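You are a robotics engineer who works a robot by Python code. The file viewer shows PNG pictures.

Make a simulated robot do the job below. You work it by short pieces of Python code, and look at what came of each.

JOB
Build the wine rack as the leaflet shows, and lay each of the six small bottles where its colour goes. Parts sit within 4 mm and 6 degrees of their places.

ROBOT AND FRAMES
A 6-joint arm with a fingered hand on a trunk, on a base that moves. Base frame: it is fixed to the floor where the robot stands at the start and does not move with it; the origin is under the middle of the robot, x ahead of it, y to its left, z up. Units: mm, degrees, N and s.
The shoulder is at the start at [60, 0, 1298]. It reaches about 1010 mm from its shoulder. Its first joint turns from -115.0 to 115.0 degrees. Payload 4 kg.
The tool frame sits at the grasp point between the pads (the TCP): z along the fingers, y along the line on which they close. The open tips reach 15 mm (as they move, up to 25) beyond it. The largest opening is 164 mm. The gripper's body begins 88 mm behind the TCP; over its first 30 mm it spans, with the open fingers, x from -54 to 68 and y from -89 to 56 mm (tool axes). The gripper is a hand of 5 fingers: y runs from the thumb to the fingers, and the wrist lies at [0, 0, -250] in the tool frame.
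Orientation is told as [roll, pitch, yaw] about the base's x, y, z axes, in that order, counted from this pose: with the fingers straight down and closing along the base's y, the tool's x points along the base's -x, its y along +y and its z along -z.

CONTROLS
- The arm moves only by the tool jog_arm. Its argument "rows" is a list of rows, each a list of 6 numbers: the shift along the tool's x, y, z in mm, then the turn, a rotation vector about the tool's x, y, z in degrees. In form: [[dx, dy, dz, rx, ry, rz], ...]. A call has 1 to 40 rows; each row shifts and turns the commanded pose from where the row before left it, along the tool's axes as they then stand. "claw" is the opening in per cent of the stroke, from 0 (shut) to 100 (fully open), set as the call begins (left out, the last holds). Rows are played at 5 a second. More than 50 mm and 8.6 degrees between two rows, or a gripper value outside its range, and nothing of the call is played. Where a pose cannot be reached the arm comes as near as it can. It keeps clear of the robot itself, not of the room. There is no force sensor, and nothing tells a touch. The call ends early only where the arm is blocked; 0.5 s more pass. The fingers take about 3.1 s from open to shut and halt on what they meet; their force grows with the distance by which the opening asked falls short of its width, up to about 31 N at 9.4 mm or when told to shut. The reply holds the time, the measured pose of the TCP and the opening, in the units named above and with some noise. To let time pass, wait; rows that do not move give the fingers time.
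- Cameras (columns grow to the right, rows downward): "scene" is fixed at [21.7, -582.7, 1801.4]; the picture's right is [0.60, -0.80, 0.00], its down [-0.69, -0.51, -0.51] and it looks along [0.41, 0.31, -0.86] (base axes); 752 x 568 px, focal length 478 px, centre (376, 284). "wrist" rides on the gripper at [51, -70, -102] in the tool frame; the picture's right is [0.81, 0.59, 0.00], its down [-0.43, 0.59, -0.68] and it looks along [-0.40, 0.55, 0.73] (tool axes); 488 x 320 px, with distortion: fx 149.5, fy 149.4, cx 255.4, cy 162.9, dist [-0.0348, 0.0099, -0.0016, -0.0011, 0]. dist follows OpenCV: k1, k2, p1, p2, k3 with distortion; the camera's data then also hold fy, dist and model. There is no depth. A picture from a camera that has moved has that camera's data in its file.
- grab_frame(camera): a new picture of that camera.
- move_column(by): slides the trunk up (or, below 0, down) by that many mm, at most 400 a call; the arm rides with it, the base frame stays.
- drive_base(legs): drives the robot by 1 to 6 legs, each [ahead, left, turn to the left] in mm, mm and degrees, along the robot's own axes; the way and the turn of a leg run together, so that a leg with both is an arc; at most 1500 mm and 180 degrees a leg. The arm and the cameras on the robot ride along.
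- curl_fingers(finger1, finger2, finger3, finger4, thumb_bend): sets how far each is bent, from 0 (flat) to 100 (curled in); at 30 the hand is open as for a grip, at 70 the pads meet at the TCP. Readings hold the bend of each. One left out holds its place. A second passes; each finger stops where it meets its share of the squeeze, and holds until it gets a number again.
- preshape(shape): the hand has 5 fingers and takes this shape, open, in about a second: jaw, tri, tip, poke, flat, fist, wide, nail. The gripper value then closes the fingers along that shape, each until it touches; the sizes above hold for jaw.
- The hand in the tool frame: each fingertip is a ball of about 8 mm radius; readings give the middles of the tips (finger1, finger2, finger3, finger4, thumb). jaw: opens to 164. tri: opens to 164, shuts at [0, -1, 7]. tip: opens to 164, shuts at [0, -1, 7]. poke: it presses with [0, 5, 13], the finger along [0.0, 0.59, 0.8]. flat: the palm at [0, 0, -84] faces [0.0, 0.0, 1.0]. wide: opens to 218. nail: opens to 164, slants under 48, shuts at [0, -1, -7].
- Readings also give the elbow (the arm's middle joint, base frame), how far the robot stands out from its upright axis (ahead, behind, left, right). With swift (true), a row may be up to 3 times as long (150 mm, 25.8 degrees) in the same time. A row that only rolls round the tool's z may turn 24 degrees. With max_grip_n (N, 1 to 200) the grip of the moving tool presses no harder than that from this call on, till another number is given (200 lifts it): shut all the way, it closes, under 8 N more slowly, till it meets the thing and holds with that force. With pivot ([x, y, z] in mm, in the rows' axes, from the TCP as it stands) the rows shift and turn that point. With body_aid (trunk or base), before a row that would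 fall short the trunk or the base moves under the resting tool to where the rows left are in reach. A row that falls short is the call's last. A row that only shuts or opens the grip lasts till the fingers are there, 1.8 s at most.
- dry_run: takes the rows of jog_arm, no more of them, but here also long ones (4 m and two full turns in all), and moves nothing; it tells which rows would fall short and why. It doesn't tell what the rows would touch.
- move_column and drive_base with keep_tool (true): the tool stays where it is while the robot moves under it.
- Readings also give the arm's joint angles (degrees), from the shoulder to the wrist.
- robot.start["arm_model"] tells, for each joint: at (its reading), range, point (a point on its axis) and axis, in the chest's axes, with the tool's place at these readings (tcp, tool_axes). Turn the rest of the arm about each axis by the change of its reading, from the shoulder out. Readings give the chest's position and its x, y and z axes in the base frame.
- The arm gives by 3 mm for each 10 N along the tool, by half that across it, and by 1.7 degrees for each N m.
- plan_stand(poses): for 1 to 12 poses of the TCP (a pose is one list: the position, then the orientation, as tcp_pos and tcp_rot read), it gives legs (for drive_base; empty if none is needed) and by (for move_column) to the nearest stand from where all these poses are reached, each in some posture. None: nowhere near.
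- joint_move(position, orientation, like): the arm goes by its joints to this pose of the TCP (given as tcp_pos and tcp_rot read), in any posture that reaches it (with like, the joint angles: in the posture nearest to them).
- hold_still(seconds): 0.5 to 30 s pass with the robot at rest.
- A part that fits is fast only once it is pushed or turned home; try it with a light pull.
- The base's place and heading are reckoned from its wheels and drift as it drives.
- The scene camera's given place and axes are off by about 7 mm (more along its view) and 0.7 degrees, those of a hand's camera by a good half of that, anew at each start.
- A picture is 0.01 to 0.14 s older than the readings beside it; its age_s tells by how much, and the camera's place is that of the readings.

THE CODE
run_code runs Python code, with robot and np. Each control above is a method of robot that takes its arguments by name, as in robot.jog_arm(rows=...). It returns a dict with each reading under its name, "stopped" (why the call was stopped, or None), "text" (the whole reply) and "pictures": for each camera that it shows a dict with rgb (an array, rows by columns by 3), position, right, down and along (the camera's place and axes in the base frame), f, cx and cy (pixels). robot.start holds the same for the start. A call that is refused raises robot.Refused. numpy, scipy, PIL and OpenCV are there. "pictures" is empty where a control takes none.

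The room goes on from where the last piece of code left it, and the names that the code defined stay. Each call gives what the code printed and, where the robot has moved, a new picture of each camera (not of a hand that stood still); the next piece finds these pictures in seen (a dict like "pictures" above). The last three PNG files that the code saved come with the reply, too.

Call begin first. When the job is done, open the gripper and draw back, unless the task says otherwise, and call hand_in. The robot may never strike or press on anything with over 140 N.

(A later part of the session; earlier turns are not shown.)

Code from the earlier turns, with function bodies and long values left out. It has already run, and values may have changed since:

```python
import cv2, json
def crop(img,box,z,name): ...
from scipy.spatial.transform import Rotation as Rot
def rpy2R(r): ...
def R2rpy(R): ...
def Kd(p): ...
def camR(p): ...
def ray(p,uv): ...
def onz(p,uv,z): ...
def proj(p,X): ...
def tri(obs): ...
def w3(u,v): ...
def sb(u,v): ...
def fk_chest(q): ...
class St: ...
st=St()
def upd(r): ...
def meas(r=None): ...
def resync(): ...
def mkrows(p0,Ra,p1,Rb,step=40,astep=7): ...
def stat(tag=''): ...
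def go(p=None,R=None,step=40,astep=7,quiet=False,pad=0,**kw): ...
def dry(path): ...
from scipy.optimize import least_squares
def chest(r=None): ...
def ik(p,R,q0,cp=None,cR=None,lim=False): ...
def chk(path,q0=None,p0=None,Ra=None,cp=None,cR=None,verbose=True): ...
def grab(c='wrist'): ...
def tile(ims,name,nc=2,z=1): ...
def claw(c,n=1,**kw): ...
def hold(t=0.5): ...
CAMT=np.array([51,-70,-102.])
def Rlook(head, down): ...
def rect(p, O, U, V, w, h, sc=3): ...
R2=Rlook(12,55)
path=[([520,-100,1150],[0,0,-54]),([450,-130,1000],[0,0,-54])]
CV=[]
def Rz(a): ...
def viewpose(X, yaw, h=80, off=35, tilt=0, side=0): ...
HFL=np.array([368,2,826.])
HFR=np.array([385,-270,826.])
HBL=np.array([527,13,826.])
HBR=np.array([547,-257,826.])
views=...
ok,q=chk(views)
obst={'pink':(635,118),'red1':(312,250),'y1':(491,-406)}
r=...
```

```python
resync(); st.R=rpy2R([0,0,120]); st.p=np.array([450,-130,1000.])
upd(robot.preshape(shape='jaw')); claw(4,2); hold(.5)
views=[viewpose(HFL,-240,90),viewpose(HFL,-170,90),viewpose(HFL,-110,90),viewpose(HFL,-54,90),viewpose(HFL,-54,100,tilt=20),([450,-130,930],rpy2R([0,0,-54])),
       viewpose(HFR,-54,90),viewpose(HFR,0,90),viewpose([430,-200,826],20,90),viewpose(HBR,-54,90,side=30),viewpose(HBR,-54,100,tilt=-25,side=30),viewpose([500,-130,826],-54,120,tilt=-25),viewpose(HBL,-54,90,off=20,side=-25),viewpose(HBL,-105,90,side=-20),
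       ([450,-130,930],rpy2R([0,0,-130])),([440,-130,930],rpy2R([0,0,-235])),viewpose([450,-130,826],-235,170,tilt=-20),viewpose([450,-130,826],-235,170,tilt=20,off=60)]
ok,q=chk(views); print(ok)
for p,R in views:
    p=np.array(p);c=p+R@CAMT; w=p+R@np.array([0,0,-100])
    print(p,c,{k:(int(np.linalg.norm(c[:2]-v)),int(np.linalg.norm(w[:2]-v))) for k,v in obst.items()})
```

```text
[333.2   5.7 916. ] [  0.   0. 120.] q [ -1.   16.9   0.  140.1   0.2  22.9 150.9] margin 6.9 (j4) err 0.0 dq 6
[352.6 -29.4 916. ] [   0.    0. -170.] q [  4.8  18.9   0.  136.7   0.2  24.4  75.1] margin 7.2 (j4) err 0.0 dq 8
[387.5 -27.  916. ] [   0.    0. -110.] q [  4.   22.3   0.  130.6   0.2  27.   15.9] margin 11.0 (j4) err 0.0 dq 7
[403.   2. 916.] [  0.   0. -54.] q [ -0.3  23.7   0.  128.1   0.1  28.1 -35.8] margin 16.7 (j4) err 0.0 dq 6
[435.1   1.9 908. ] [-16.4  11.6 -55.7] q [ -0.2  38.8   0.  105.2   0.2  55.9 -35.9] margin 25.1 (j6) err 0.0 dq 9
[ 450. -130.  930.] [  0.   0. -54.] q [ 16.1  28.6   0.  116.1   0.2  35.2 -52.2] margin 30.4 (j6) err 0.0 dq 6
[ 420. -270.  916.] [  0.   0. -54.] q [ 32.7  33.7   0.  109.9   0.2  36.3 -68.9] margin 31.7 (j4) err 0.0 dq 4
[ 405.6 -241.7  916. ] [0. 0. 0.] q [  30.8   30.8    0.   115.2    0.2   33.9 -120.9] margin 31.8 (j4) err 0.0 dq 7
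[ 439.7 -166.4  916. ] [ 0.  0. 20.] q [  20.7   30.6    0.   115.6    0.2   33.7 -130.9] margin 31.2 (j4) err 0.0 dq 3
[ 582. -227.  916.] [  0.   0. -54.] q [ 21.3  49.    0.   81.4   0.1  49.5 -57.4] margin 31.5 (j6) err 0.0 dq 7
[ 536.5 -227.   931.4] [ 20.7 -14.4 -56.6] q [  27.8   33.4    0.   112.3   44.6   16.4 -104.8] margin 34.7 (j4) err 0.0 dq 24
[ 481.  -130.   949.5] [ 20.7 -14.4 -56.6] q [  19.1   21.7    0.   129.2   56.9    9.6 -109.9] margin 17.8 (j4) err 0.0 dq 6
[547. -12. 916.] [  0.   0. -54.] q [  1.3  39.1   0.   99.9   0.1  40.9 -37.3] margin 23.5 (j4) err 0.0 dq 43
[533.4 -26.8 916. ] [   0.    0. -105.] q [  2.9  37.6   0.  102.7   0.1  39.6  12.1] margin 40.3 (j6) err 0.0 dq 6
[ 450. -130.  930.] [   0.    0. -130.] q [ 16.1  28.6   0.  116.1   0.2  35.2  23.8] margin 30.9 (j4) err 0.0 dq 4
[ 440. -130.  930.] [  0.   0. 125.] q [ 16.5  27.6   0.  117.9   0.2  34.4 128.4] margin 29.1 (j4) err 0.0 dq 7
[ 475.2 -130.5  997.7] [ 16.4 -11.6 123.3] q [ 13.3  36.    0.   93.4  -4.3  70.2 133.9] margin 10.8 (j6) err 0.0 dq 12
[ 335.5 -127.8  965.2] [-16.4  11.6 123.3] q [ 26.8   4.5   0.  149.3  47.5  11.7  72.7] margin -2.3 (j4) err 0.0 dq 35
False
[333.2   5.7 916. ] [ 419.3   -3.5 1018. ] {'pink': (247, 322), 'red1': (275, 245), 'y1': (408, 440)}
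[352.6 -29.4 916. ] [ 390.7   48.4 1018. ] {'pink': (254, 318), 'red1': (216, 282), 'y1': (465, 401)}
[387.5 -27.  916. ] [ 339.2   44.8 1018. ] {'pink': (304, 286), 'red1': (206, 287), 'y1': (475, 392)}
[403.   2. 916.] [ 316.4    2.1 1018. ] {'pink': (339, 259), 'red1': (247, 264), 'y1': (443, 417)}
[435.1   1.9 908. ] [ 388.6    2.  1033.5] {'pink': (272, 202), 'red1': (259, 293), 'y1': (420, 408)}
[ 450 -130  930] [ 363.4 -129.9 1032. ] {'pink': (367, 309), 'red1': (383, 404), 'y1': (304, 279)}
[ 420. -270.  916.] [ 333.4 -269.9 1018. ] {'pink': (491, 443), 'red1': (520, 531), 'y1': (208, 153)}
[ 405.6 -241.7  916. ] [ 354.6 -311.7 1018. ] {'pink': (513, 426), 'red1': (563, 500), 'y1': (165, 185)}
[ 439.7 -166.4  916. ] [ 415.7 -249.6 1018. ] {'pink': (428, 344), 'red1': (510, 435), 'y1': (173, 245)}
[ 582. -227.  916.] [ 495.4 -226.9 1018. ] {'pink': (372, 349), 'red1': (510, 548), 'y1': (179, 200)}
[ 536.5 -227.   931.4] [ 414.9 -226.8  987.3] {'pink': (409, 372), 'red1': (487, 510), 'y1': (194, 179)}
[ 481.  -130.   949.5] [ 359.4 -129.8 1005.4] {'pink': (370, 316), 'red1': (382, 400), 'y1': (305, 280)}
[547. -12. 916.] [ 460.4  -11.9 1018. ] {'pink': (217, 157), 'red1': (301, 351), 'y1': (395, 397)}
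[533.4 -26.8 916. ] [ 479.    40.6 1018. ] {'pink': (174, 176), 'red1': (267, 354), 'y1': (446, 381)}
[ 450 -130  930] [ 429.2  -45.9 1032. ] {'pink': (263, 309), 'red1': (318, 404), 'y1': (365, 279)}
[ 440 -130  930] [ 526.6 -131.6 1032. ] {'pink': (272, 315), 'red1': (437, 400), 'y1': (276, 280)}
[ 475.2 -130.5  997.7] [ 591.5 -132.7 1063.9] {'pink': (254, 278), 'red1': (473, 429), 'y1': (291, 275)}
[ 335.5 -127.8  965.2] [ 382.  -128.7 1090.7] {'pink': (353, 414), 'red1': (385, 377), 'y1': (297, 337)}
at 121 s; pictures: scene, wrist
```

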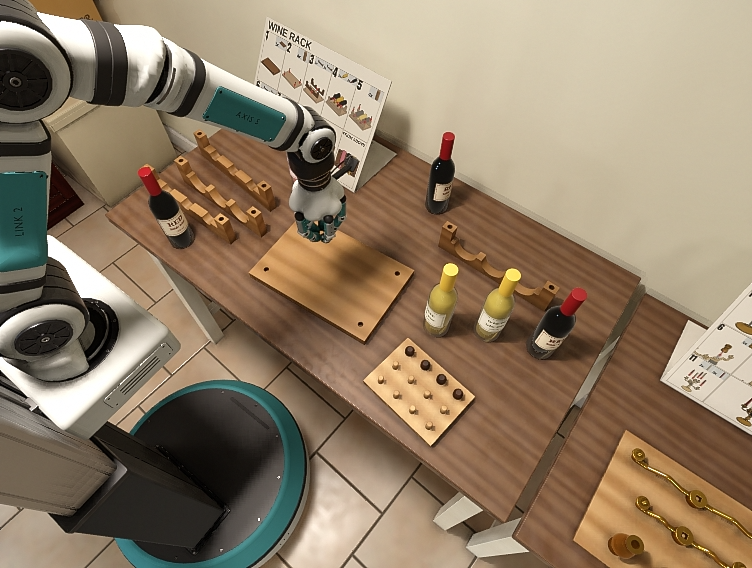

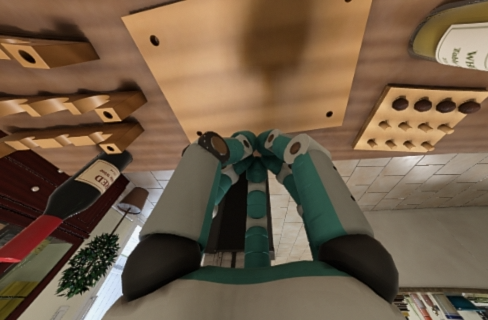

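```python
CV2=[]
def shot(n=2):
    hold(.6); c=grab(); 
    if n>1:
        acc=c['rgb'].astype(float)
        for i in range(n-1): acc+=grab()['rgb']
        c['rgb']=np.round(acc/n).astype(np.uint8)
    c['meas']=meas(); c['cmd']=(st.p.copy(),st.R.copy()); c['q']=st.r['joint angles']; c['tips']=np.array(st.r['fingertips']); return c
for p in views[:-1]:
    go(*p,quiet=True); CV2.append(shot()); stat()
tile([c['rgb'] for c in CV2],'a.png',4,1)
```

```text
t 122.9 pos [329.5, 7.0, 916.3] rot [0.2, -0.3, 120.1] err [-3.7  1.3  0.3] [0.2 0.3 0.1] grip 7.2 q [-0.8, 16.7, 0.0, 140.3, 0.5, 23.2, 150.3] 
 t 125.9 pos [351.0, -29.1, 918.7] rot [-0.3, -0.2, -169.8] err [-1.6  0.3  2.7] [0.3 0.2 0.2] grip 7.2 q [4.9, 18.5, 0.0, 136.7, 0.3, 25.2, 74.6] 
 t 129.0 pos [385.4, -25.8, 918.0] rot [-0.2, 0.1, -109.8] err [-2.1  1.2  2. ] [0.2 0.2 0.2] grip 7.2 q [4.2, 21.9, 0.0, 130.9, 0.6, 27.3, 15.2] 
 t 131.5 pos [401.3, 2.9, 916.4] rot [0.1, 0.0, -53.9] err [-1.7  0.9  0.4] [ 0.1 -0.1  0.1] grip 7.2 q [-0.2, 23.3, 0.0, 128.5, 0.3, 28.1, -36.3] 
 t 133.6 pos [433.4, 2.9, 910.0] rot [-16.6, 11.7, -55.4] err [-1.7  1.   2. ] [-0.   0.2  0.3] grip 7.2 q [-0.3, 38.5, 0.0, 105.6, 0.1, 56.0, -36.0] 
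 t 135.7 pos [449.4, -129.4, 929.6] rot [-0.1, 0.4, -53.7] err [-0.6  0.6 -0.4] [0.3 0.3 0.3] grip 7.2 q [16.1, 28.7, 0.0, 116.0, 0.1, 35.5, -52.4] 
 t 138.2 pos [419.6, -268.5, 917.6] rot [-0.1, 0.4, -53.7] err [-0.4  1.5  1.6] [0.3 0.3 0.3] grip 7.2 q [32.6, 33.5, 0.0, 110.1, 0.0, 36.7, -68.8] 
 t 140.8 pos [402.7, -241.1, 917.8] rot [0.1, 0.5, 0.2] err [-2.9  0.6  1.8] [0.1 0.5 0.2] grip 7.2 q [30.8, 30.6, 0.0, 115.3, -0.2, 34.5, -120.8] 
 t 142.5 pos [439.2, -164.3, 916.9] rot [0.2, 0.1, 20.2] err [-0.5  2.1  0.9] [0.2 0.2 0.2] grip 7.2 q [20.7, 30.4, 0.0, 115.8, 0.4, 34.0, -131.3] 
 t 145.7 pos [580.6, -226.9, 916.4] rot [-0.1, 0.2, -54.0] err [-1.4  0.1  0.4] [0.1 0.2 0. ] grip 7.2 q [21.3, 48.7, 0.0, 82.0, 0.1, 49.4, -57.3] 
 t 147.6 pos [535.4, -226.0, 931.2] rot [20.5, -14.0, -56.6] err [-1.1  1.  -0.2] [0.3 0.3 0. ] grip 7.2 q [27.8, 33.2, 0.0, 112.4, 43.7, 16.6, -103.9] 
 t 149.4 pos [481.8, -127.8, 950.0] rot [20.5, -14.1, -56.6] err [0.8 2.2 0.5] [0.2 0.3 0. ] grip 7.2 q [19.0, 21.7, 0.0, 129.1, 54.6, 9.8, -107.4] 
 t 152.2 pos [545.3, -11.5, 916.3] rot [-0.1, 0.2, -53.9] err [-1.7  0.5  0.3] [0.1 0.2 0.1] grip 7.2 q [1.2, 38.9, 0.0, 100.2, 0.2, 41.0, -37.4] 
 t 154.8 pos [533.4, -24.5, 916.3] rot [-0.1, 0.4, -104.9] err [-0.   2.3  0.3] [ 0.4 -0.   0.1] grip 7.2 q [3.0, 37.4, 0.0, 102.9, 0.6, 39.7, 11.5] 
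 t 157.2 pos [447.7, -127.3, 933.3] rot [-0.5, 0.1, -130.1] err [-2.3  2.7  3.3] [ 0.4  0.3 -0.1] grip 7.2 q [16.2, 28.3, 0.0, 116.2, 0.5, 35.9, 23.5] 
 t 161.3 pos [437.0, -130.0, 931.4] rot [0.2, -0.3, 125.1] err [-3.   0.   1.4] [0.1 0.3 0.1] grip 7.2 q [16.5, 27.3, 0.0, 118.1, 0.0, 34.9, 128.4] 
 t 163.5 pos [474.6, -129.4, 998.0] rot [16.5, -11.7, 123.2] err [-0.6  1.1  0.3] [ 0.   0.1 -0.1] grip 7.2 q [13.3, 35.7, 0.0, 93.7, -4.4, 70.1, 133.9]
at 164 s; pictures: scene, wrist, a.png
```

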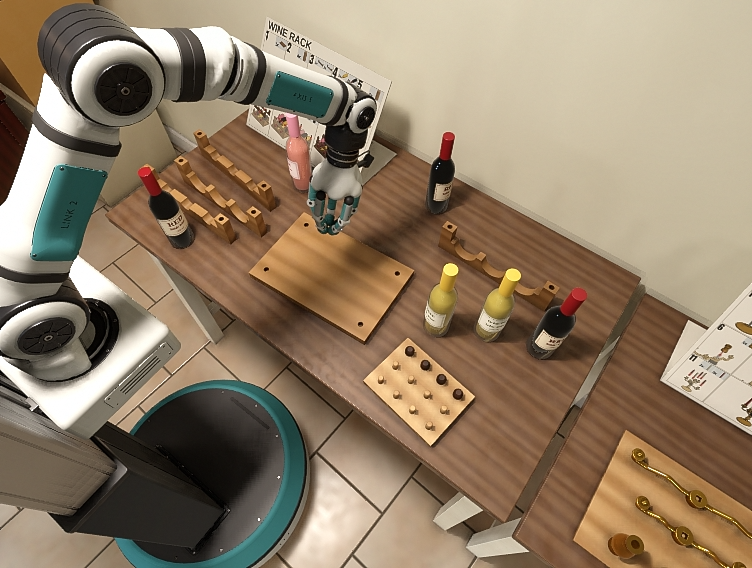

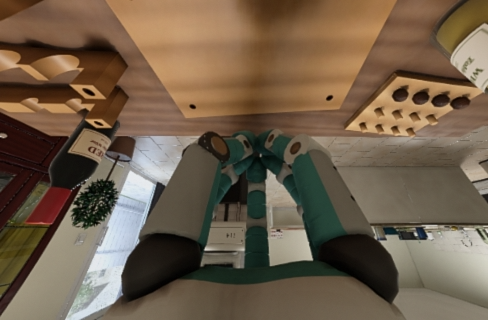

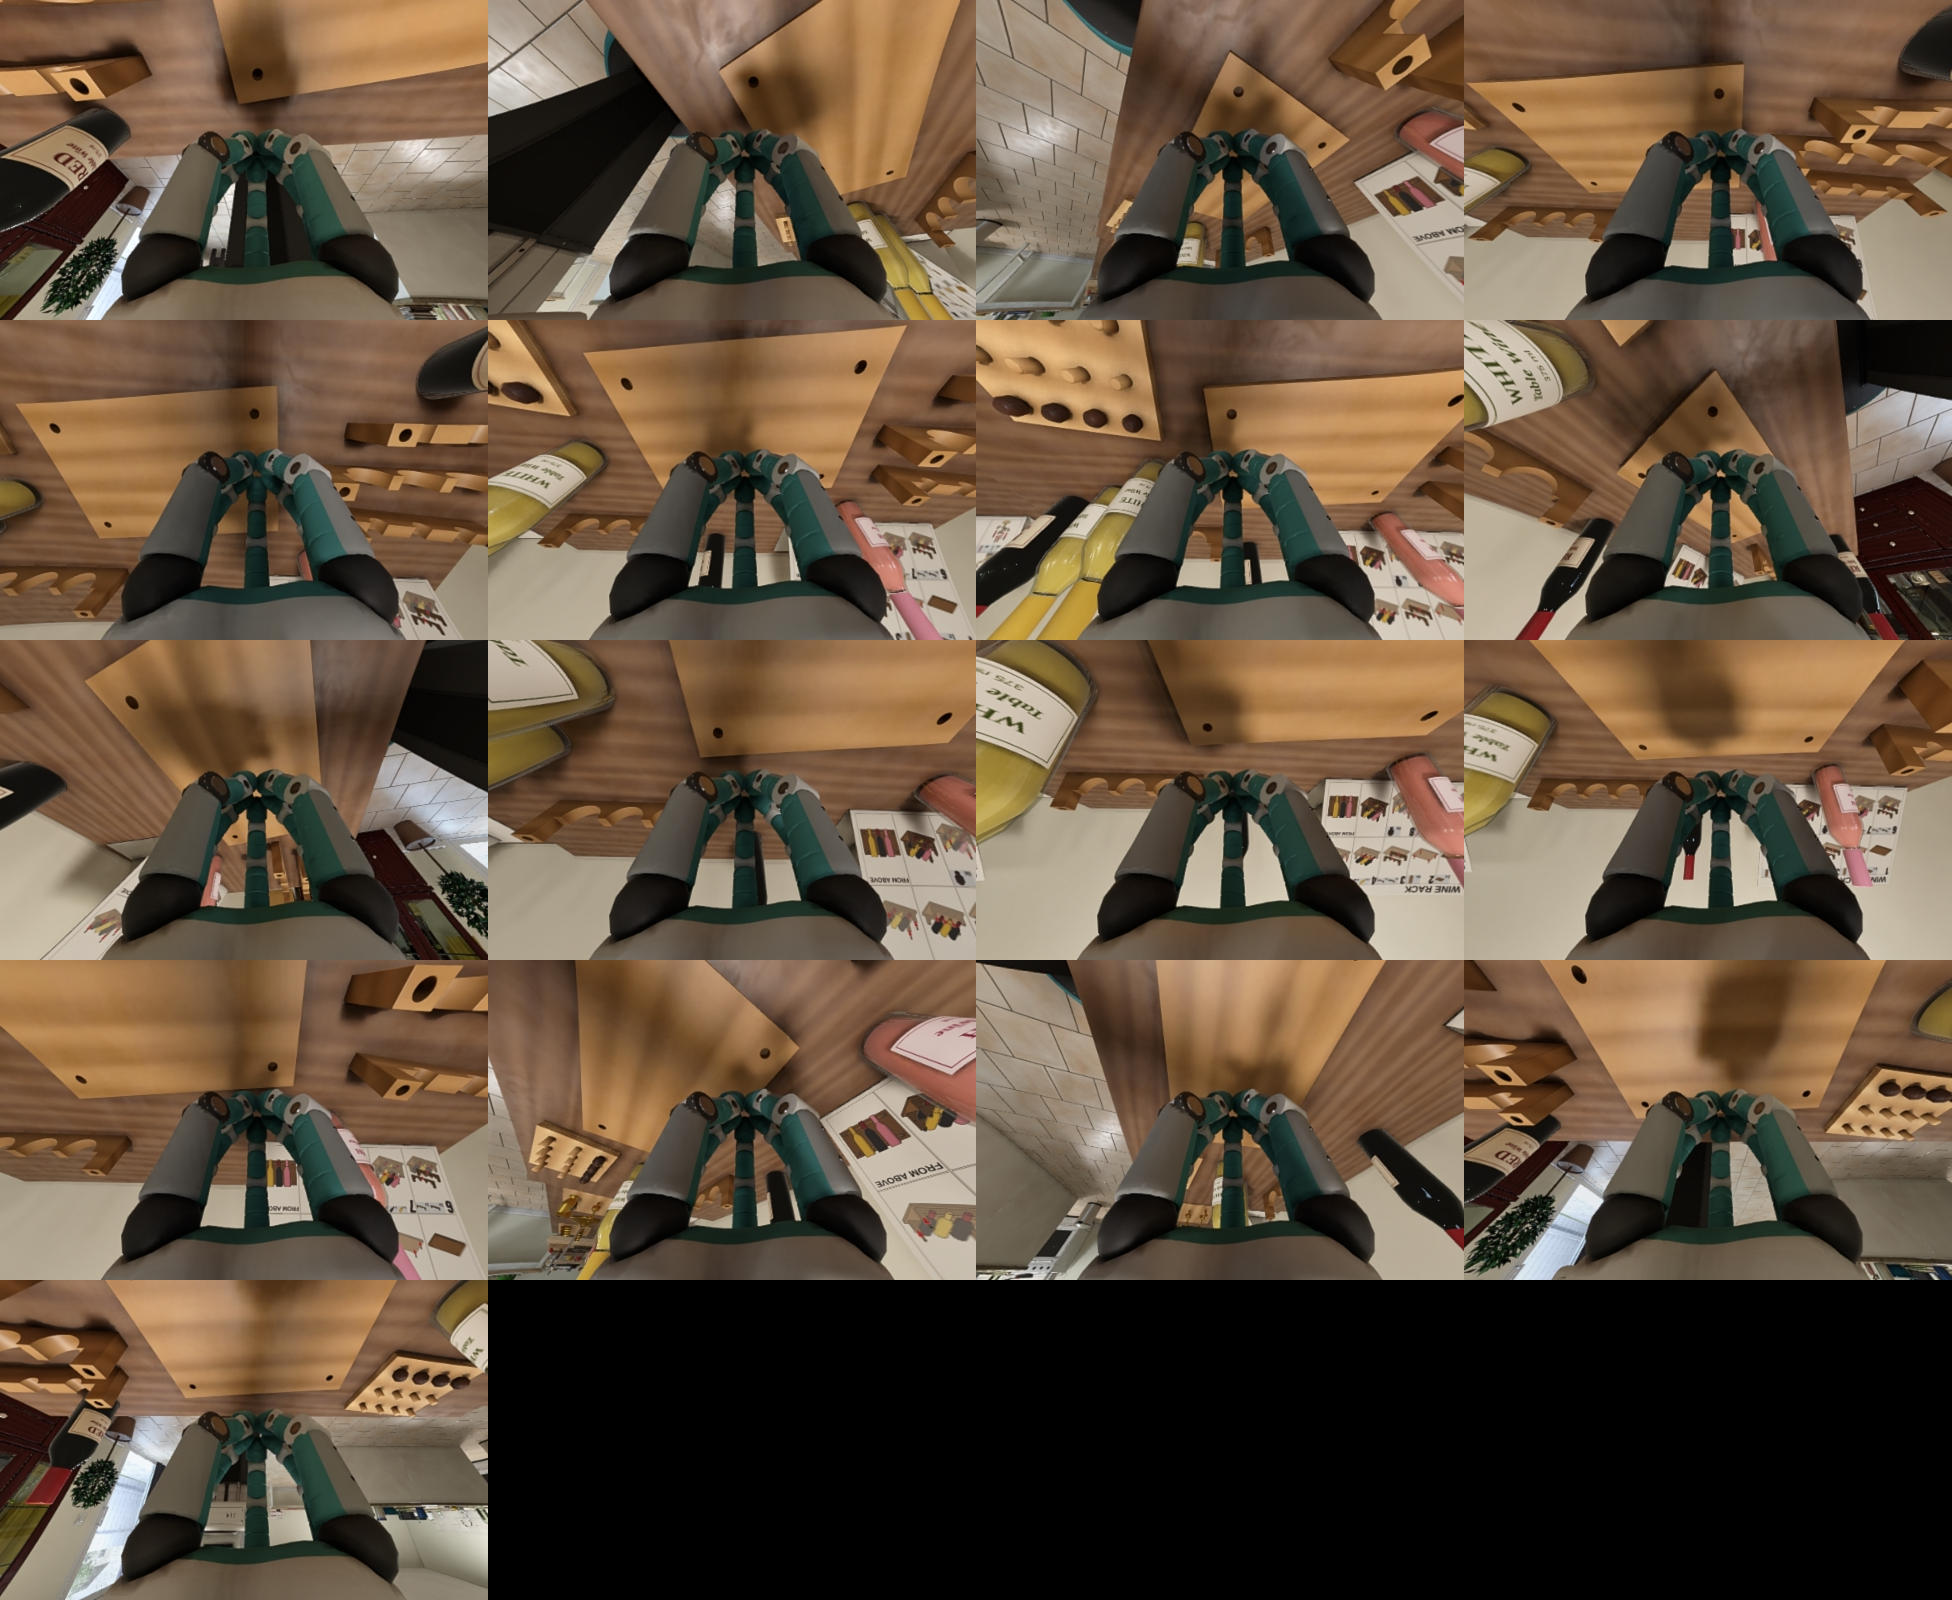

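```python
from scipy import ndimage as ndi
def toprect(p,X,half=20,sc=5):
    # top view: picture right = -y, picture down = -x
    X=np.array(X,float)
    return rect(p,X+[half,half,0],[0,-1,0],[-1,0,0],2*half,2*half,sc)
def findhole(p,X,rad=5.5,half=20,sc=5,search=12):
    X=np.array(X,float); uv=proj(p,X)[0]; H,W=p['rgb'].shape[:2]
    if (X-p['position'])@p['along']<10 or not(5<uv[0]<W-5 and 5<uv[1]<H-5): return None
    im=toprect(p,X,half,sc); g=im[...,0].astype(np.float32)
    k=np.hypot(*np.meshgrid(np.arange(-45,46),np.arange(-45,46)))/sc
    ki=(k<rad-.5).astype(np.float32);ki/=ki.sum();ko=((k>rad+1)&(k<rad+3.4)).astype(np.float32);ko/=ko.sum()
    a=cv2.filter2D(g,-1,ki);b=cv2.filter2D(g,-1,ko); sco=(b-a)/(b+10)
    yy,xx=np.mgrid[:g.shape[0],:g.shape[1]]; sco[np.hypot(xx-half*sc,yy-half*sc)>search*sc]=-1
    y,x=np.unravel_index(sco.argmax(),sco.shape); s0=sco.max()
    c=np.array([x,y],float); gs=ndi.gaussian_filter(g,1.5)
    th=np.linspace(0,2*np.pi,48,endpoint=False); rs=np.arange(rad-3,rad+3.2,.1)*sc
    for it in range(3):
        pr=ndi.map_coordinates(gs,[c[1]+np.outer(np.sin(th),rs),c[0]+np.outer(np.cos(th),rs)],order=1)
        gr=np.gradient(pr,axis=1); w=np.clip(gr-0.5*gr.max(1,keepdims=True),0,None)
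        re=(w*rs).sum(1)/(w.sum(1)+1e-9)
        P=c+np.c_[np.cos(th),np.sin(th)]*re[:,None]
        sol=least_squares(lambda z:np.linalg.norm(P-z[:2],axis=1)-z[2],[c[0],c[1],rad*sc],loss='soft_l1',f_scale=1.5); c=sol.x[:2]
    Xn=X+[half-c[1]/sc,half-c[0]/sc,0]
    ring=ndi.map_coordinates(im[...,0].astype(float)-im[...,2],[c[1]+np.sin(th)*(rad+2.5)*sc,c[0]+np.cos(th)*(rad+2.5)*sc],order=1)
    return dict(X=Xn,uv=proj(p,Xn)[0],r=sol.x[2]/sc,score=s0,rms=np.sqrt(np.mean(sol.fun**2))/sc,ring=ring.min(),im=im,c=c)
H0=[HFL,HFR,HBL,HBR]
OBS=[];ims=[]
for i,p in enumerate(CV+CV2):
    for j,X in enumerate(H0):
        h=findhole(p,X)
        if h and h['score']>.3 and h['rms']<.6 and h['ring']>25:
            OBS.append((i,j,h['uv'])); im=h['im'].copy(); cv2.circle(im,tuple(int(round(v*16)) for v in h['c']),int(h['r']*5*16),(0,255,0),1,cv2.LINE_AA,4); cv2.putText(im,f'{i},{j}',(3,15),0,.5,(255,255,255)); ims.append(im)
            print(i,j,h['X'],'r %.1f sc %.2f rms %.2f'%(h['r'],h['score'],h['rms']))
tile(ims,'a.png',9)
```

```text
0 0 [375.2   1.4 826. ] r 6.1 sc 0.71 rms 0.11
0 1 [ 392.  -264.9  826. ] r 6.1 sc 0.66 rms 0.08
0 3 [ 549.2 -255.2  826. ] r 5.7 sc 0.60 rms 0.21
1 0 [375.9  -2.  826. ] r 5.8 sc 0.73 rms 0.14
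1 3 [ 551.7 -258.8  826. ] r 6.1 sc 0.63 rms 0.08
3 0 [375.2  -1.1 826. ] r 5.8 sc 0.75 rms 0.19
3 3 [ 550.6 -258.4  826. ] r 5.9 sc 0.62 rms 0.13
4 1 [ 393.6 -266.2  826. ] r 5.8 sc 0.66 rms 0.20
4 2 [534.7  10.6 826. ] r 6.0 sc 0.66 rms 0.21
6 0 [377.7   0.  826. ] r 6.1 sc 0.78 rms 0.17
6 3 [ 553.4 -256.8  826. ] r 6.0 sc 0.66 rms 0.11
7 0 [379.1  -2.  826. ] r 5.7 sc 0.71 rms 0.17
7 1 [ 396.  -268.4  826. ] r 5.8 sc 0.74 rms 0.12
7 2 [536.9   7.9 826. ] r 6.1 sc 0.73 rms 0.09
8 0 [378.3  -0.4 826. ] r 6.1 sc 0.71 rms 0.16
9 0 [377.4  -0.4 826. ] r 6.2 sc 0.72 rms 0.17
9 3 [ 552.5 -256.4  826. ] r 5.7 sc 0.56 rms 0.31
10 0 [375.1   1.2 826. ] r 6.2 sc 0.54 rms 0.09
10 2 [531.9  11.4 826. ] r 6.0 sc 0.67 rms 0.15
11 0 [376.2   0.8 826. ] r 6.2 sc 0.62 rms 0.08
11 1 [ 393.5 -265.1  826. ] r 6.0 sc 0.70 rms 0.12
11 3 [ 550.4 -255.   826. ] r 5.6 sc 0.54 rms 0.20
12 0 [377.1   1.6 826. ] r 6.0 sc 0.64 rms 0.12
12 1 [ 394.  -265.5  826. ] r 6.0 sc 0.73 rms 0.10
12 3 [ 551.9 -255.3  826. ] r 5.9 sc 0.63 rms 0.18
13 0 [377.4   0.5 826. ] r 6.1 sc 0.79 rms 0.15
13 1 [ 394.3 -267.3  826. ] r 6.0 sc 0.71 rms 0.11
14 1 [ 393.2 -268.5  826. ] r 6.2 sc 0.59 rms 0.08
14 2 [533.8   8.3 826. ] r 5.6 sc 0.61 rms 0.33
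15 1 [ 392.5 -268.1  826. ] r 6.2 sc 0.69 rms 0.09
15 2 [532.2   5.8 826. ] r 5.2 sc 0.43 rms 0.29
15 3 [ 549.4 -258.5  826. ] r 5.7 sc 0.59 rms 0.19
16 2 [534.2   5.7 826. ] r 5.5 sc 0.59 rms 0.15
16 3 [ 551.9 -259.4  826. ] r 6.2 sc 0.66 rms 0.07
17 2 [535.    9.7 826. ] r 6.0 sc 0.81 rms 0.16
17 3 [ 552.1 -256.9  826. ] r 6.1 sc 0.69 rms 0.10
18 2 [532.5   7.2 826. ] r 5.9 sc 0.74 rms 0.21
18 3 [ 549.3 -256.3  826. ] r 6.0 sc 0.67 rms 0.14
19 2 [533.5   9.2 826. ] r 5.8 sc 0.68 rms 0.12
19 3 [ 550.5 -256.3  826. ] r 5.9 sc 0.61 rms 0.12
20 2 [534.6  11.2 826. ] r 6.1 sc 0.63 rms 0.10
20 3 [ 552.3 -255.4  826. ] r 6.0 sc 0.67 rms 0.15
21 1 [ 394.6 -265.   826. ] r 5.8 sc 0.65 rms 0.20
21 2 [535.6  12.2 826. ] r 6.3 sc 0.57 rms 0.04
23 0 [378.7  -2.  826. ] r 5.7 sc 0.76 rms 0.12
23 1 [ 396.  -267.8  826. ] r 5.8 sc 0.78 rms 0.14
23 2 [536.    8.3 826. ] r 6.1 sc 0.80 rms 0.11
at 164 s; pictures: a.png
```

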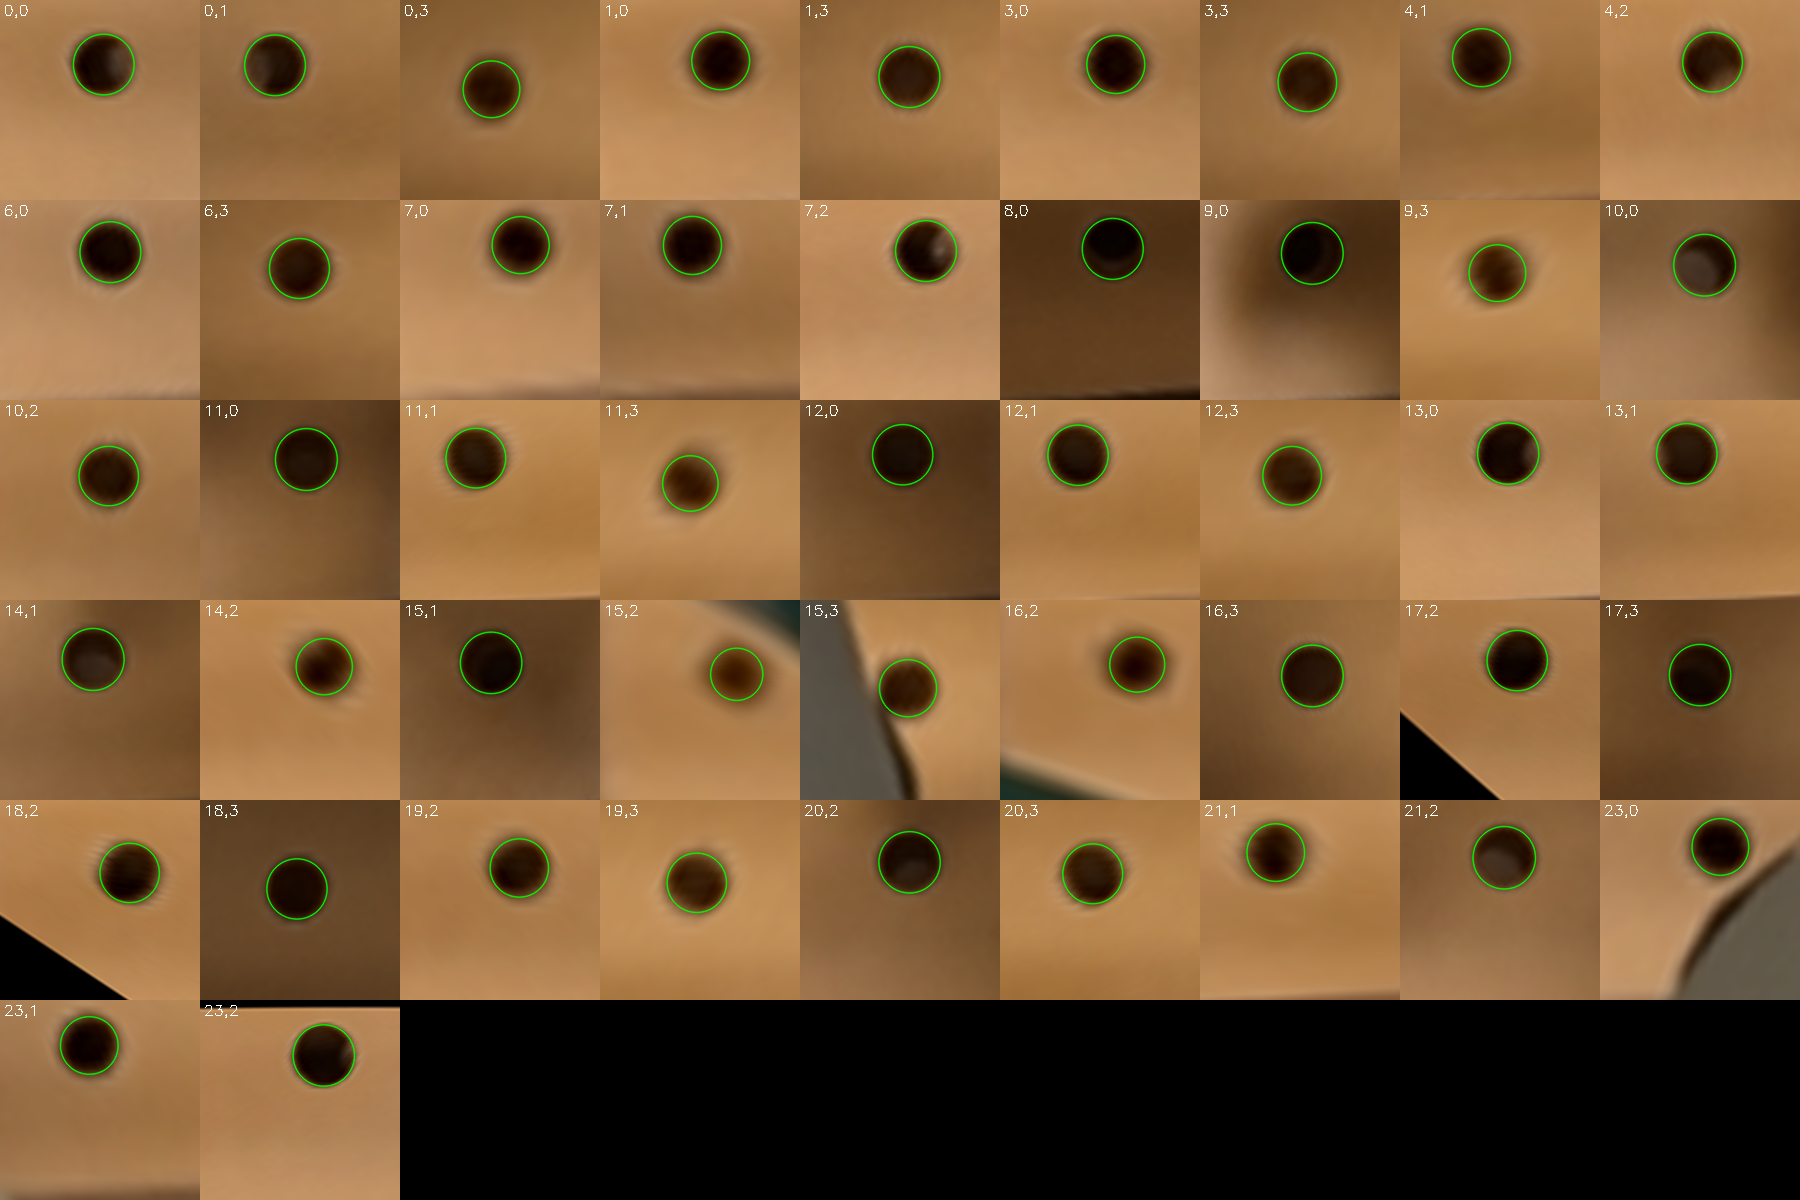

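```python
ALL=CV+CV2
# nominal camera in the tool frame
ts=[];Rs=[]
for c in ALL:
    p,R=c['meas']; ts.append(R.T@(c['position']-p)); Rs.append(R.T@camR(c))
print(np.mean(ts,0),np.std(ts,0)); RCT=Rot.from_matrix(Rs).mean().as_matrix(); TCT=np.mean(ts,0)
print(np.std((Rot.from_matrix(Rs)*Rot.from_matrix(RCT).inv()).as_rotvec(degrees=True),0)*10)
def mkcam(base,pos,Rc):
    d=dict(base); d['position']=pos; d['right'],d['down'],d['along']=Rc[:,0],Rc[:,1],Rc[:,2]; return d
def toolpose(c,src):
    if src=='pic': Rc=camR(c); R=Rc@RCT.T; return c['position']-R@TCT,R
    if src=='meas': return c['meas']
    if src=='cmd': return c['cmd']
    if src=='mix':
        a,A=toolpose(c,'pic');b,B=c['cmd']; return (a+b)/2,Rot.from_matrix([A,B]).mean().as_matrix()
def ba(src,obs):
    def f(x):
        dt,dr,X=x[:3],x[3:6],x[6:].reshape(4,3); out=[]
        for i,j,uv in obs:
            p,R=toolpose(ALL[i],src)
            c=mkcam(ALL[i],p+R@(TCT+dt),R@RCT@Rot.from_rotvec(dr,degrees=True).as_matrix())
            out+=list(proj(c,X[j])[0]-uv)
        return np.r_[out,dt/4*.3,dr/.4*.3]
    sol=least_squares(f,np.r_[np.zeros(6),np.ravel(H0)])
    cov=np.linalg.inv(sol.jac.T@sol.jac)*np.mean(sol.fun**2)
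    print(src,'rms %.3f'%np.sqrt(np.mean(sol.fun[:-6]**2)),np.round(sol.x[:3],2).tolist(),np.round(sol.x[3:6],2).tolist(),np.round(np.sqrt(np.diag(cov))[:9],2).tolist());print(sol.x[6:].reshape(4,3)); return sol
o2=[o for o in OBS if o[0]>=8]
for src in ['pic','meas','cmd','mix']: sol=ba(src,o2)
sol=ba('pic',OBS)
X=sol.x[6:].reshape(4,3); print([np.linalg.norm(X[a]-X[b]).round(1) for a,b in [(0,1),(2,3),(0,2),(1,3),(0,3),(1,2)]])
```

```text
[  51.3  -70.5 -101.5] [0.9 0.9 0.7]
[0.6 1.  0.8]
pic rms 0.456 [-0.54, -0.24, 1.52] [-0.09, 0.0, -0.06] [0.37, 0.44, 0.6, 0.12, 0.07, 0.06, 0.2, 0.21, 0.84]
[[ 377.     0.1  822.9]
 [ 394.4 -268.4  823. ]
 [ 535.6   10.6  822.4]
 [ 553.5 -258.5  822.6]]
meas rms 0.503 [-0.7, -0.77, 3.04] [-0.14, 0.07, -0.14] [0.41, 0.49, 0.67, 0.13, 0.08, 0.06, 0.22, 0.24, 0.93]
[[ 375.9    0.9  820.7]
 [ 394.3 -269.1  820.9]
 [ 535.9   11.3  820.6]
 [ 553.9 -258.4  821.7]]
cmd rms 0.419 [-0.52, -0.68, 4.16] [-0.39, 0.15, -0.2] [0.35, 0.41, 0.56, 0.11, 0.07, 0.05, 0.19, 0.2, 0.78]
[[ 378.6   -0.1  819.5]
 [ 396.3 -269.8  819.3]
 [ 538.     9.5  819.9]
 [ 556.2 -259.4  820.5]]
mix rms 0.304 [-0.53, -0.46, 2.86] [-0.24, 0.08, -0.13] [0.25, 0.29, 0.41, 0.08, 0.05, 0.04, 0.14, 0.14, 0.56]
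[[ 377.8   -0.   821.2]
 [ 395.4 -269.1  821.1]
 [ 536.8   10.1  821.1]
 [ 554.8 -259.   821.6]]
pic rms 0.464 [-0.28, -0.77, 1.85] [-0.28, 0.01, -0.04] [0.35, 0.39, 0.61, 0.09, 0.07, 0.05, 0.19, 0.2, 0.79]
[[ 376.8    0.1  823.1]
 [ 394.3 -268.2  823. ]
 [ 535.6   10.3  822.5]
 [ 553.3 -258.4  822.9]]
[np.float64(268.9), np.float64(269.3), np.float64(159.1), np.float64(159.3), np.float64(313.0), np.float64(312.3)]
at 164 s; pictures: none, as the robot has not moved
```

```python
def avgpose(c,off=np.zeros(3)):
    L=[toolpose(c,'pic'),c['meas']]
    if 'cmd' in c and np.linalg.norm(c['cmd'][0]+off-L[0][0])<4.5: L.append((c['cmd'][0]+off,c['cmd'][1]))
    return np.mean([l[0] for l in L],0),Rot.from_matrix([l[1] for l in L]).mean().as_matrix()
d=np.array([toolpose(c,'pic')[0]-c['cmd'][0] for c in CV2]);d2=np.array([c['meas'][0]-c['cmd'][0] for c in CV2])
print(d.mean(0),d.std(0),d2.mean(0),d2.std(0),(d-d2).std(0))
OFF=(d.mean(0)+d2.mean(0))/2
AP=[avgpose(c,OFF) for c in ALL]
def ba2(obs):
    vs=sorted({o[0] for o in obs}); 
    def f(x):
        dt,dr=x[:3],x[3:6];cx,cy,z,th,a,b=x[6:12]; E=x[15:].reshape(-1,6); out=[]
        X=np.array([[cx,cy,z]])+np.array([[-a,b,0],[-a,-b,0],[a,b,0],[a,-b,0]])@Rz(th).T
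        for i,j,uv in obs:
            p,R=AP[i];e=E[vs.index(i)]; p=p+e[:3]+(x[12:15]*[1,1,0] if i<8 else 0);R=Rot.from_rotvec(e[3:],degrees=True).as_matrix()@R
            c=mkcam(ALL[i],p+R@(TCT+dt),R@RCT@Rot.from_rotvec(dr,degrees=True).as_matrix())
            out+=list((proj(c,X[j])[0]-uv)/.1)
        return np.r_[out,dt/3,dr/.3,x[12:15]/3,(E[:,:3]/.45).ravel(),(E[:,3:]/.07).ravel()]
    sol=least_squares(f,np.r_[np.zeros(6),465,-129,822,3.7,79.6,134.5,np.zeros(3+6*len(vs))])
    cov=np.linalg.inv(sol.jac.T@sol.jac)
    print('chi',np.sum(sol.fun**2),len(sol.fun)-len(sol.x),np.round(sol.x[:15],2).tolist(),np.round(np.sqrt(np.diag(cov))[:15],2).tolist()); return sol
sol=ba2([o for o in OBS if (o[0],o[1]) not in [(15,2),(15,3)]])
```

```text
[-1.3  0.7  0.8] [1.  0.7 1.1] [-1.4  1.1  1. ] [1.1 0.8 1. ] [0.8 1.  0.6]
chi 59.970366039043384 84 [-0.87, -0.13, 1.87, -0.06, 0.08, -0.07, 465.37, -128.87, 822.08, 3.76, 79.82, 134.85, 0.48, -0.03, 0.0] [0.21, 0.24, 0.72, 0.05, 0.05, 0.05, 0.15, 0.15, 0.77, 0.06, 0.09, 0.14, 0.25, 0.26, 3.0]
at 164 s; pictures: none, as the robot has not moved
```

```python
DT=sol.x[:3].copy();DR=sol.x[3:6].copy()
TC=TCT+DT; RC=RCT@Rot.from_rotvec(DR,degrees=True).as_matrix()
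def cal(c):
    p,R=avgpose(c,OFF); d=mkcam(c,p+R@TC,R@RC); d['tp']=p; d['tR']=R; return d
def look(n=2): return cal(shot(n))
BC=np.array([465.4,-128.9,822.]);BA=3.76
def bpt(a,b,z=0): return BC+Rz(BA)@np.array([a,b,z])
HOLES={'FL':bpt(-80,135),'FR':bpt(-80,-135),'BL':bpt(80,135),'BR':bpt(80,-135)}
print(HOLES)
path=[([430,-150,960],[0,0,-235]),([380,-250,940],[0,0,-200]),([335,-430,930],[0,0,-200]),([335,-500,930],[0,0,-160]),([345,-500,930],[0,0,-100]),([350,-470,920],[0,0,-60]),([335,-410,920],[0,0,-10]),([330,-420,930],[0,0,25])]
ok,q=chk(path); assert ok
TV=[]
for i,p in enumerate(path):
    go(*p,quiet=True)
    if i>=2: TV.append(look())
stat()
tile([c['rgb'] for c in TV],'a.png',3,1.3)
tile([toprect(c,[335,-460,825],130,2.4) for c in TV],'b.png',3)
```

```text
{'FL': array([376.7,   0.6, 822. ]), 'FR': array([ 394.4, -268.9,  822. ]), 'BL': array([536.4,  11.1, 822. ]), 'BR': array([ 554.1, -258.4,  822. ])}
[ 430. -150.  960.] [  0.   0. 125.] q [ 19.4  23.4   0.  118.7   0.2  37.7 125.5] margin 21.7 (j6) err 0.0 dq 11
[ 380. -250.  940.] [  0.   0. 160.] q [ 33.5  25.9   0.  118.8   0.2  35.2  76.3] margin 27.6 (j4) err 0.0 dq 10
[ 335. -430.  930.] [  0.   0. 160.] q [ 52.2  37.5   0.  100.5   0.2  42.   57.6] margin 30.8 (j4) err 0.0 dq 5
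[ 335. -500.  930.] [   0.    0. -160.] q [56.3 44.6  0.  87.3  0.2 48.  13.6] margin 33.0 (j6) err 0.0 dq 7
[ 345. -500.  930.] [   0.    0. -100.] q [ 55.6  45.4   0.   86.    0.2  48.6 -45.7] margin 32.4 (j6) err 0.0 dq 7
[ 350. -470.  920.] [  0.   0. -60.] q [ 53.5  43.6   0.   91.1   0.2  45.3 -83.6] margin 32.9 (j6) err 0.0 dq 6
[ 335. -410.  920.] [  0.   0. -10.] q [  50.9   36.8    0.   103.7    0.2   39.5 -131.1] margin 36.5 (j6) err 0.0 dq 6
[ 330. -420.  930.] [ 0.  0. 25.] q [  52.    36.2    0.   102.8    0.2   41.  -167.2] margin 4.8 (j7) err 0.0 dq 6
 t 181.5 pos [328.7, -420.4, 930.6] rot [0.5, 0.1, 25.2] err [-1.3 -0.4  0.6] [0.4 0.3 0.2] grip 7.2 q [51.7, 35.9, 0.0, 102.9, -0.1, 41.5, -166.8]
at 181 s; pictures: scene, wrist, a.png, b.png
```

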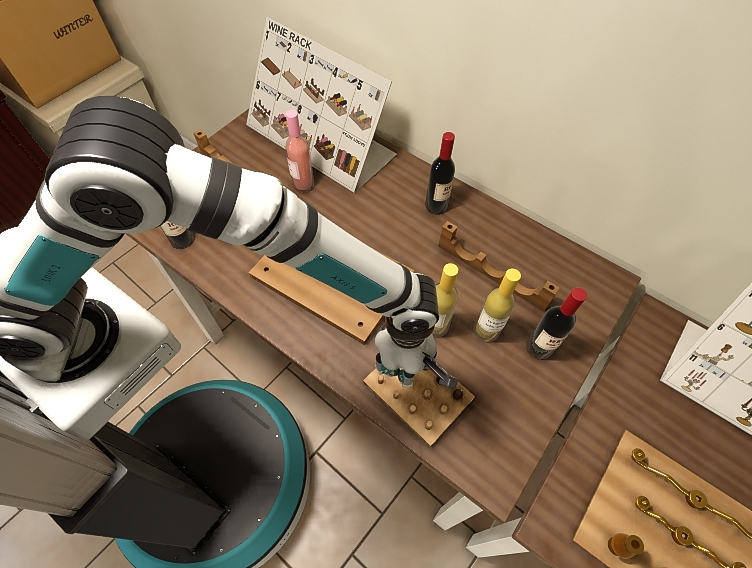

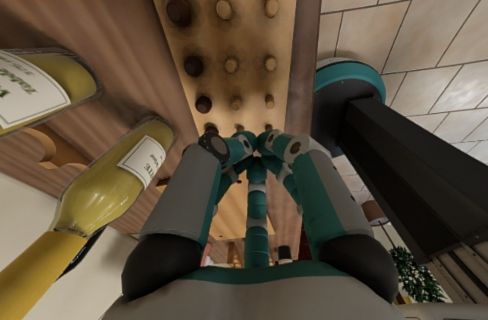

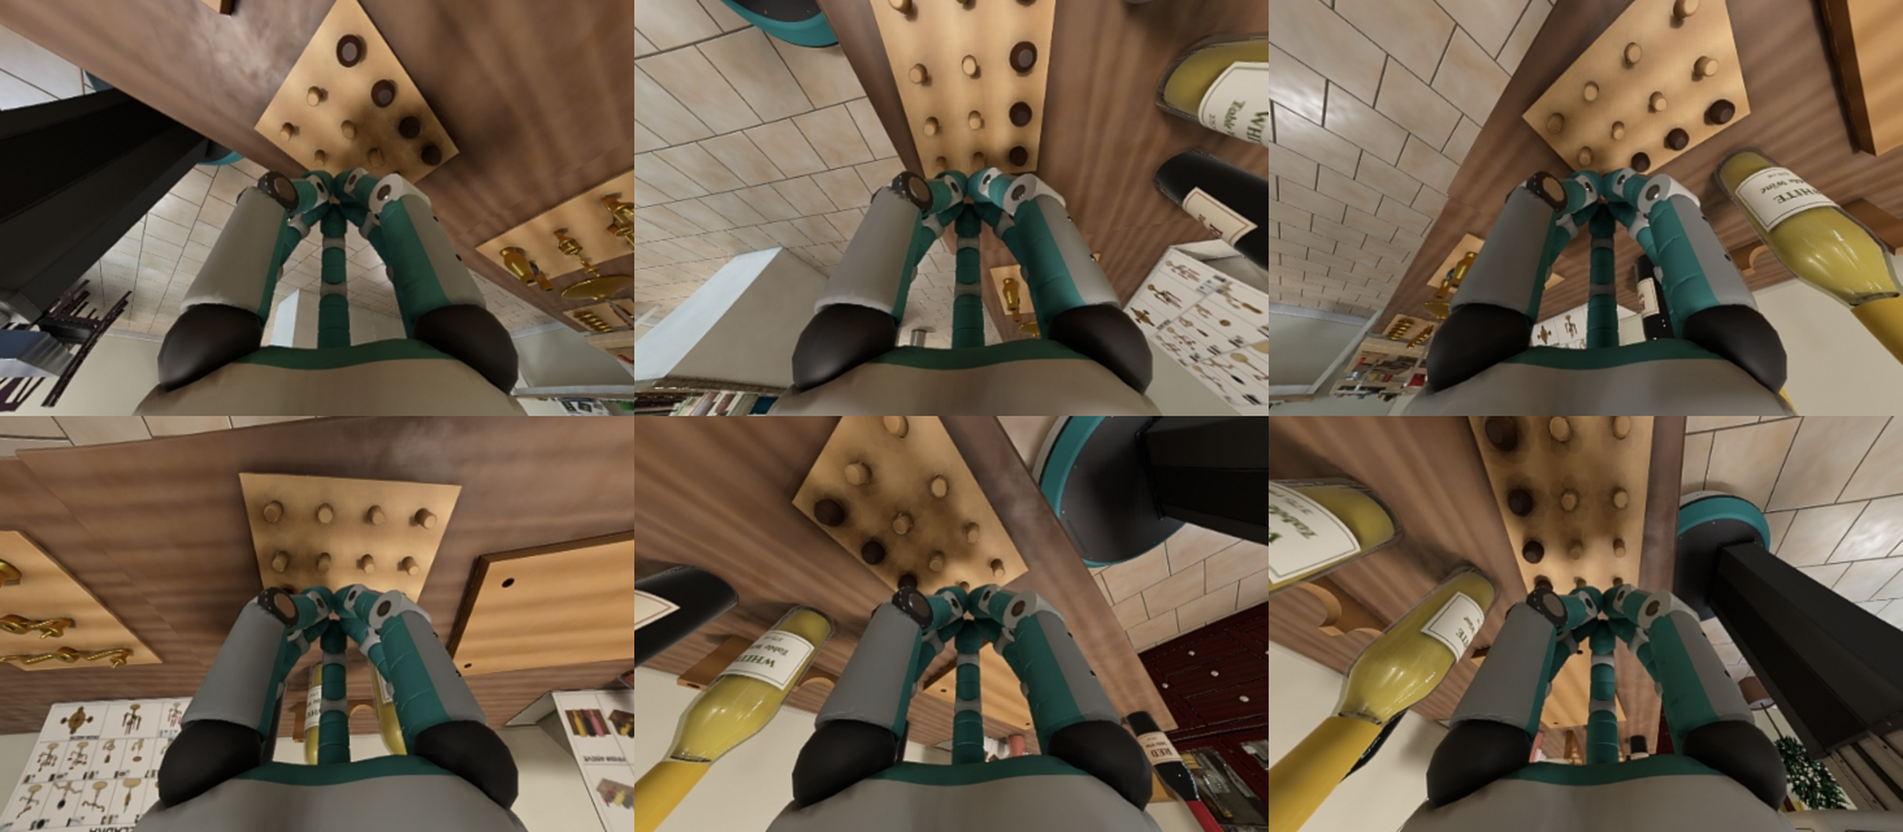

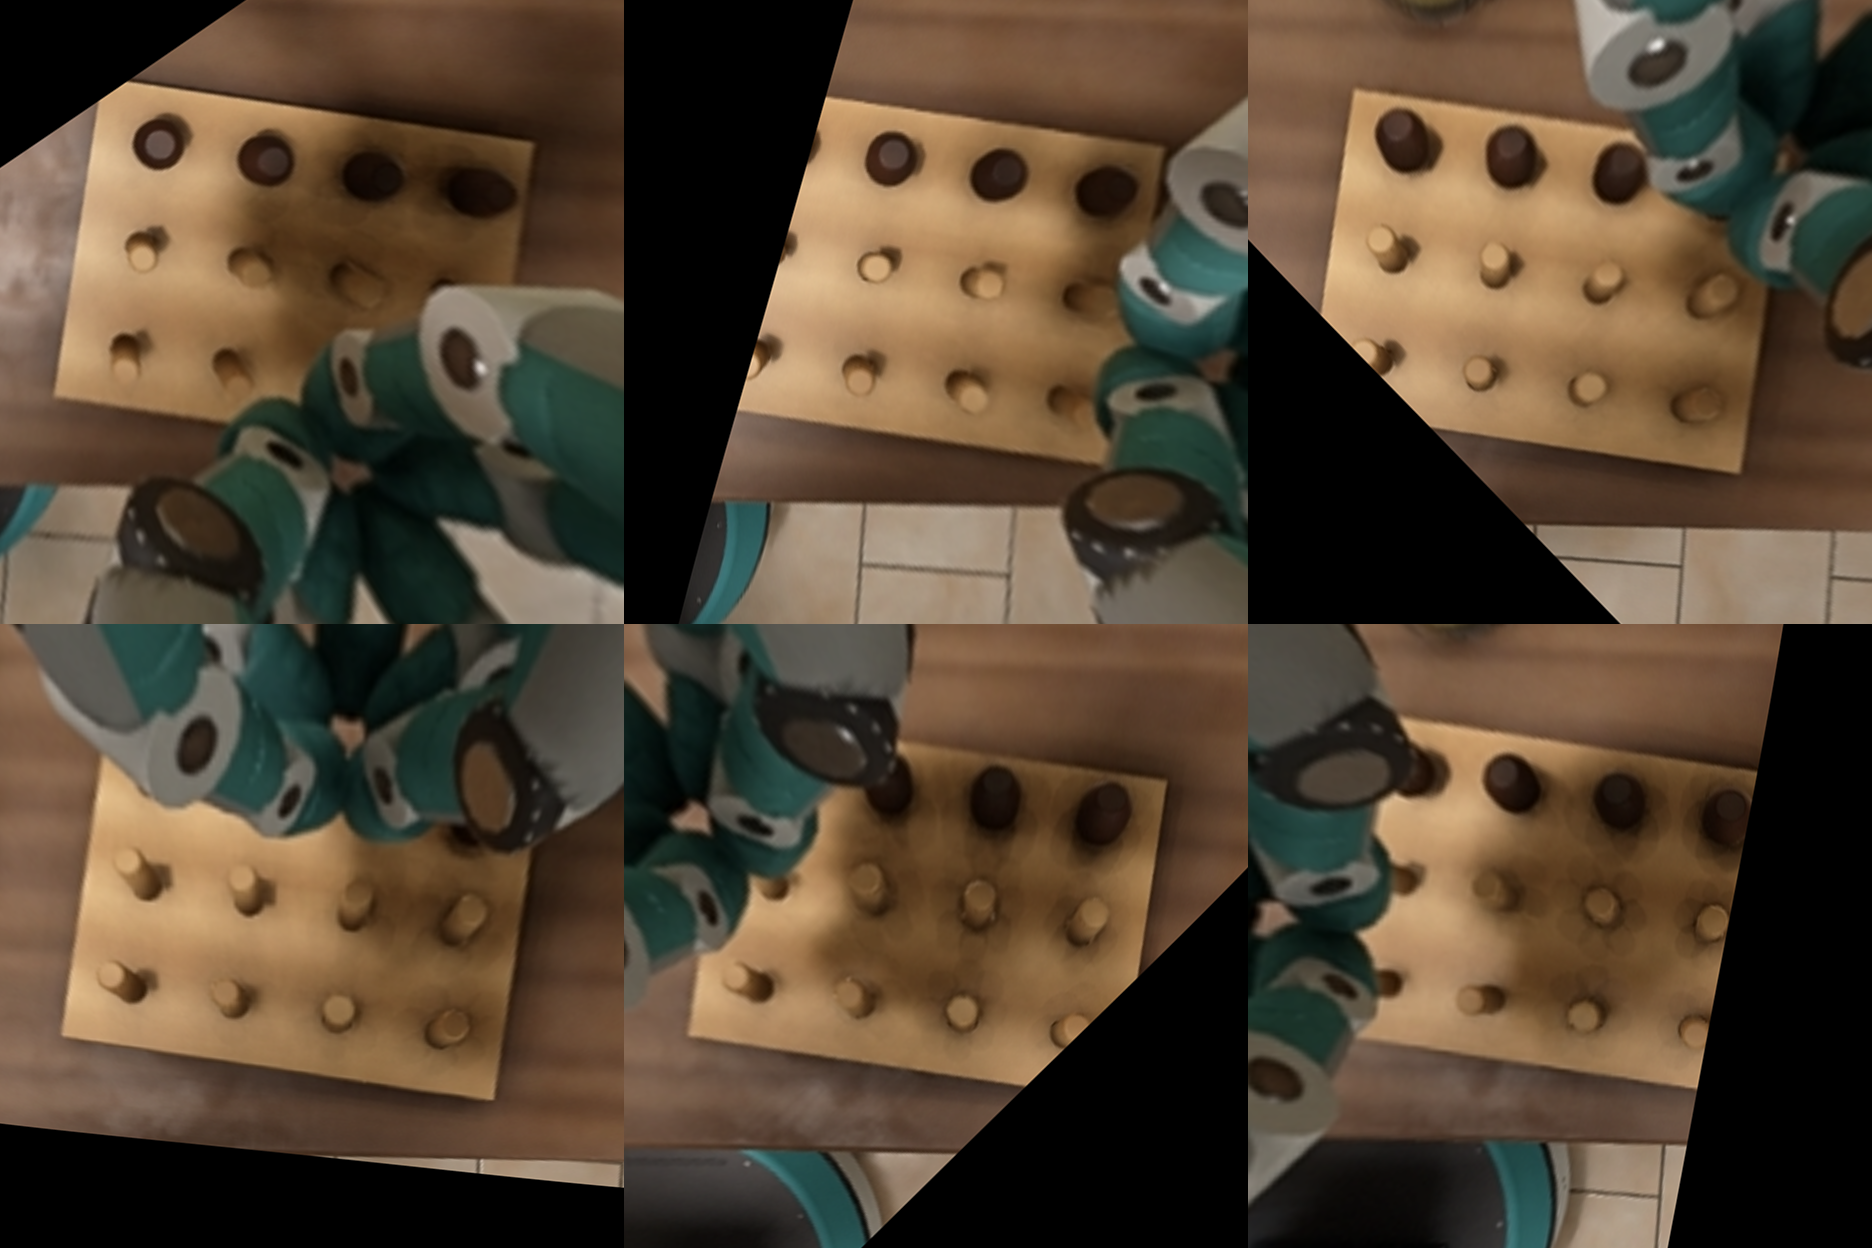

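```python
def ru(c,px,X0=(335,-460,825),half=130,sc=2.4):
    return (c,proj(c,np.array(X0)+[half-px[1]/sc,half-px[0]/sc,0])[0])
def T(d): return tri([ru(TV[k],v) for k,v in d.items()])
print('FL',T({0:(54,396),3:(62,411),4:(65,411)}))
print('FR',T({2:(493,473),3:(493,476)}))
print('BR',T({0:(534,143),1:(540,147),4:(543,155)}))
print('D0',T({0:(142,257),2:(134,241),3:(130,239)}))
print('D1',T({0:(256,270),1:(252,268),2:(245,257),3:(243,257),4:(244,253)}))
print('D2',T({1:(365,284),2:(361,275),3:(358,273),4:(356,269),5:(352,278)}))
print('E2',T({1:(348,397),2:(341,388),3:(339,386),4:(338,386),5:(335,391)}))
print('C0',T({0:(160,144),2:(148,124)}))
print('C1',T({0:(272,160),1:(270,156),2:(264,142),4:(262,140)}))
```

```text
FL (array([ 295. , -351.2,  815.5]), [0.07, 0.39, 0.27])
FR (array([ 267.1, -538.4,  818.1]), [0.37, 0.45])
BR (array([ 405.5, -559.7,  817.1]), [0.32, 0.28, 0.09])
D0 (array([ 360.3, -388.5,  835.5]), [0.2, 0.18, 0.28])
D1 (array([ 354.3, -433.4,  834.9]), [0.79, 1.17, 0.99, 0.96, 0.69])
D2 (array([ 347.2, -478.2,  836.3]), [0.3, 0.3, 0.69, 1.0, 0.1])
E2 (array([ 302.4, -471.1,  835.2]), [0.87, 0.67, 0.48, 0.31, 0.35])
C0 (array([ 404.9, -395.1,  838.8]), [0.45, 0.45])
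C1 (array([ 398.5, -440.4,  836.4]), [0.63, 1.29, 0.61, 0.46])
at 181 s; pictures: none, as the robot has not moved
```

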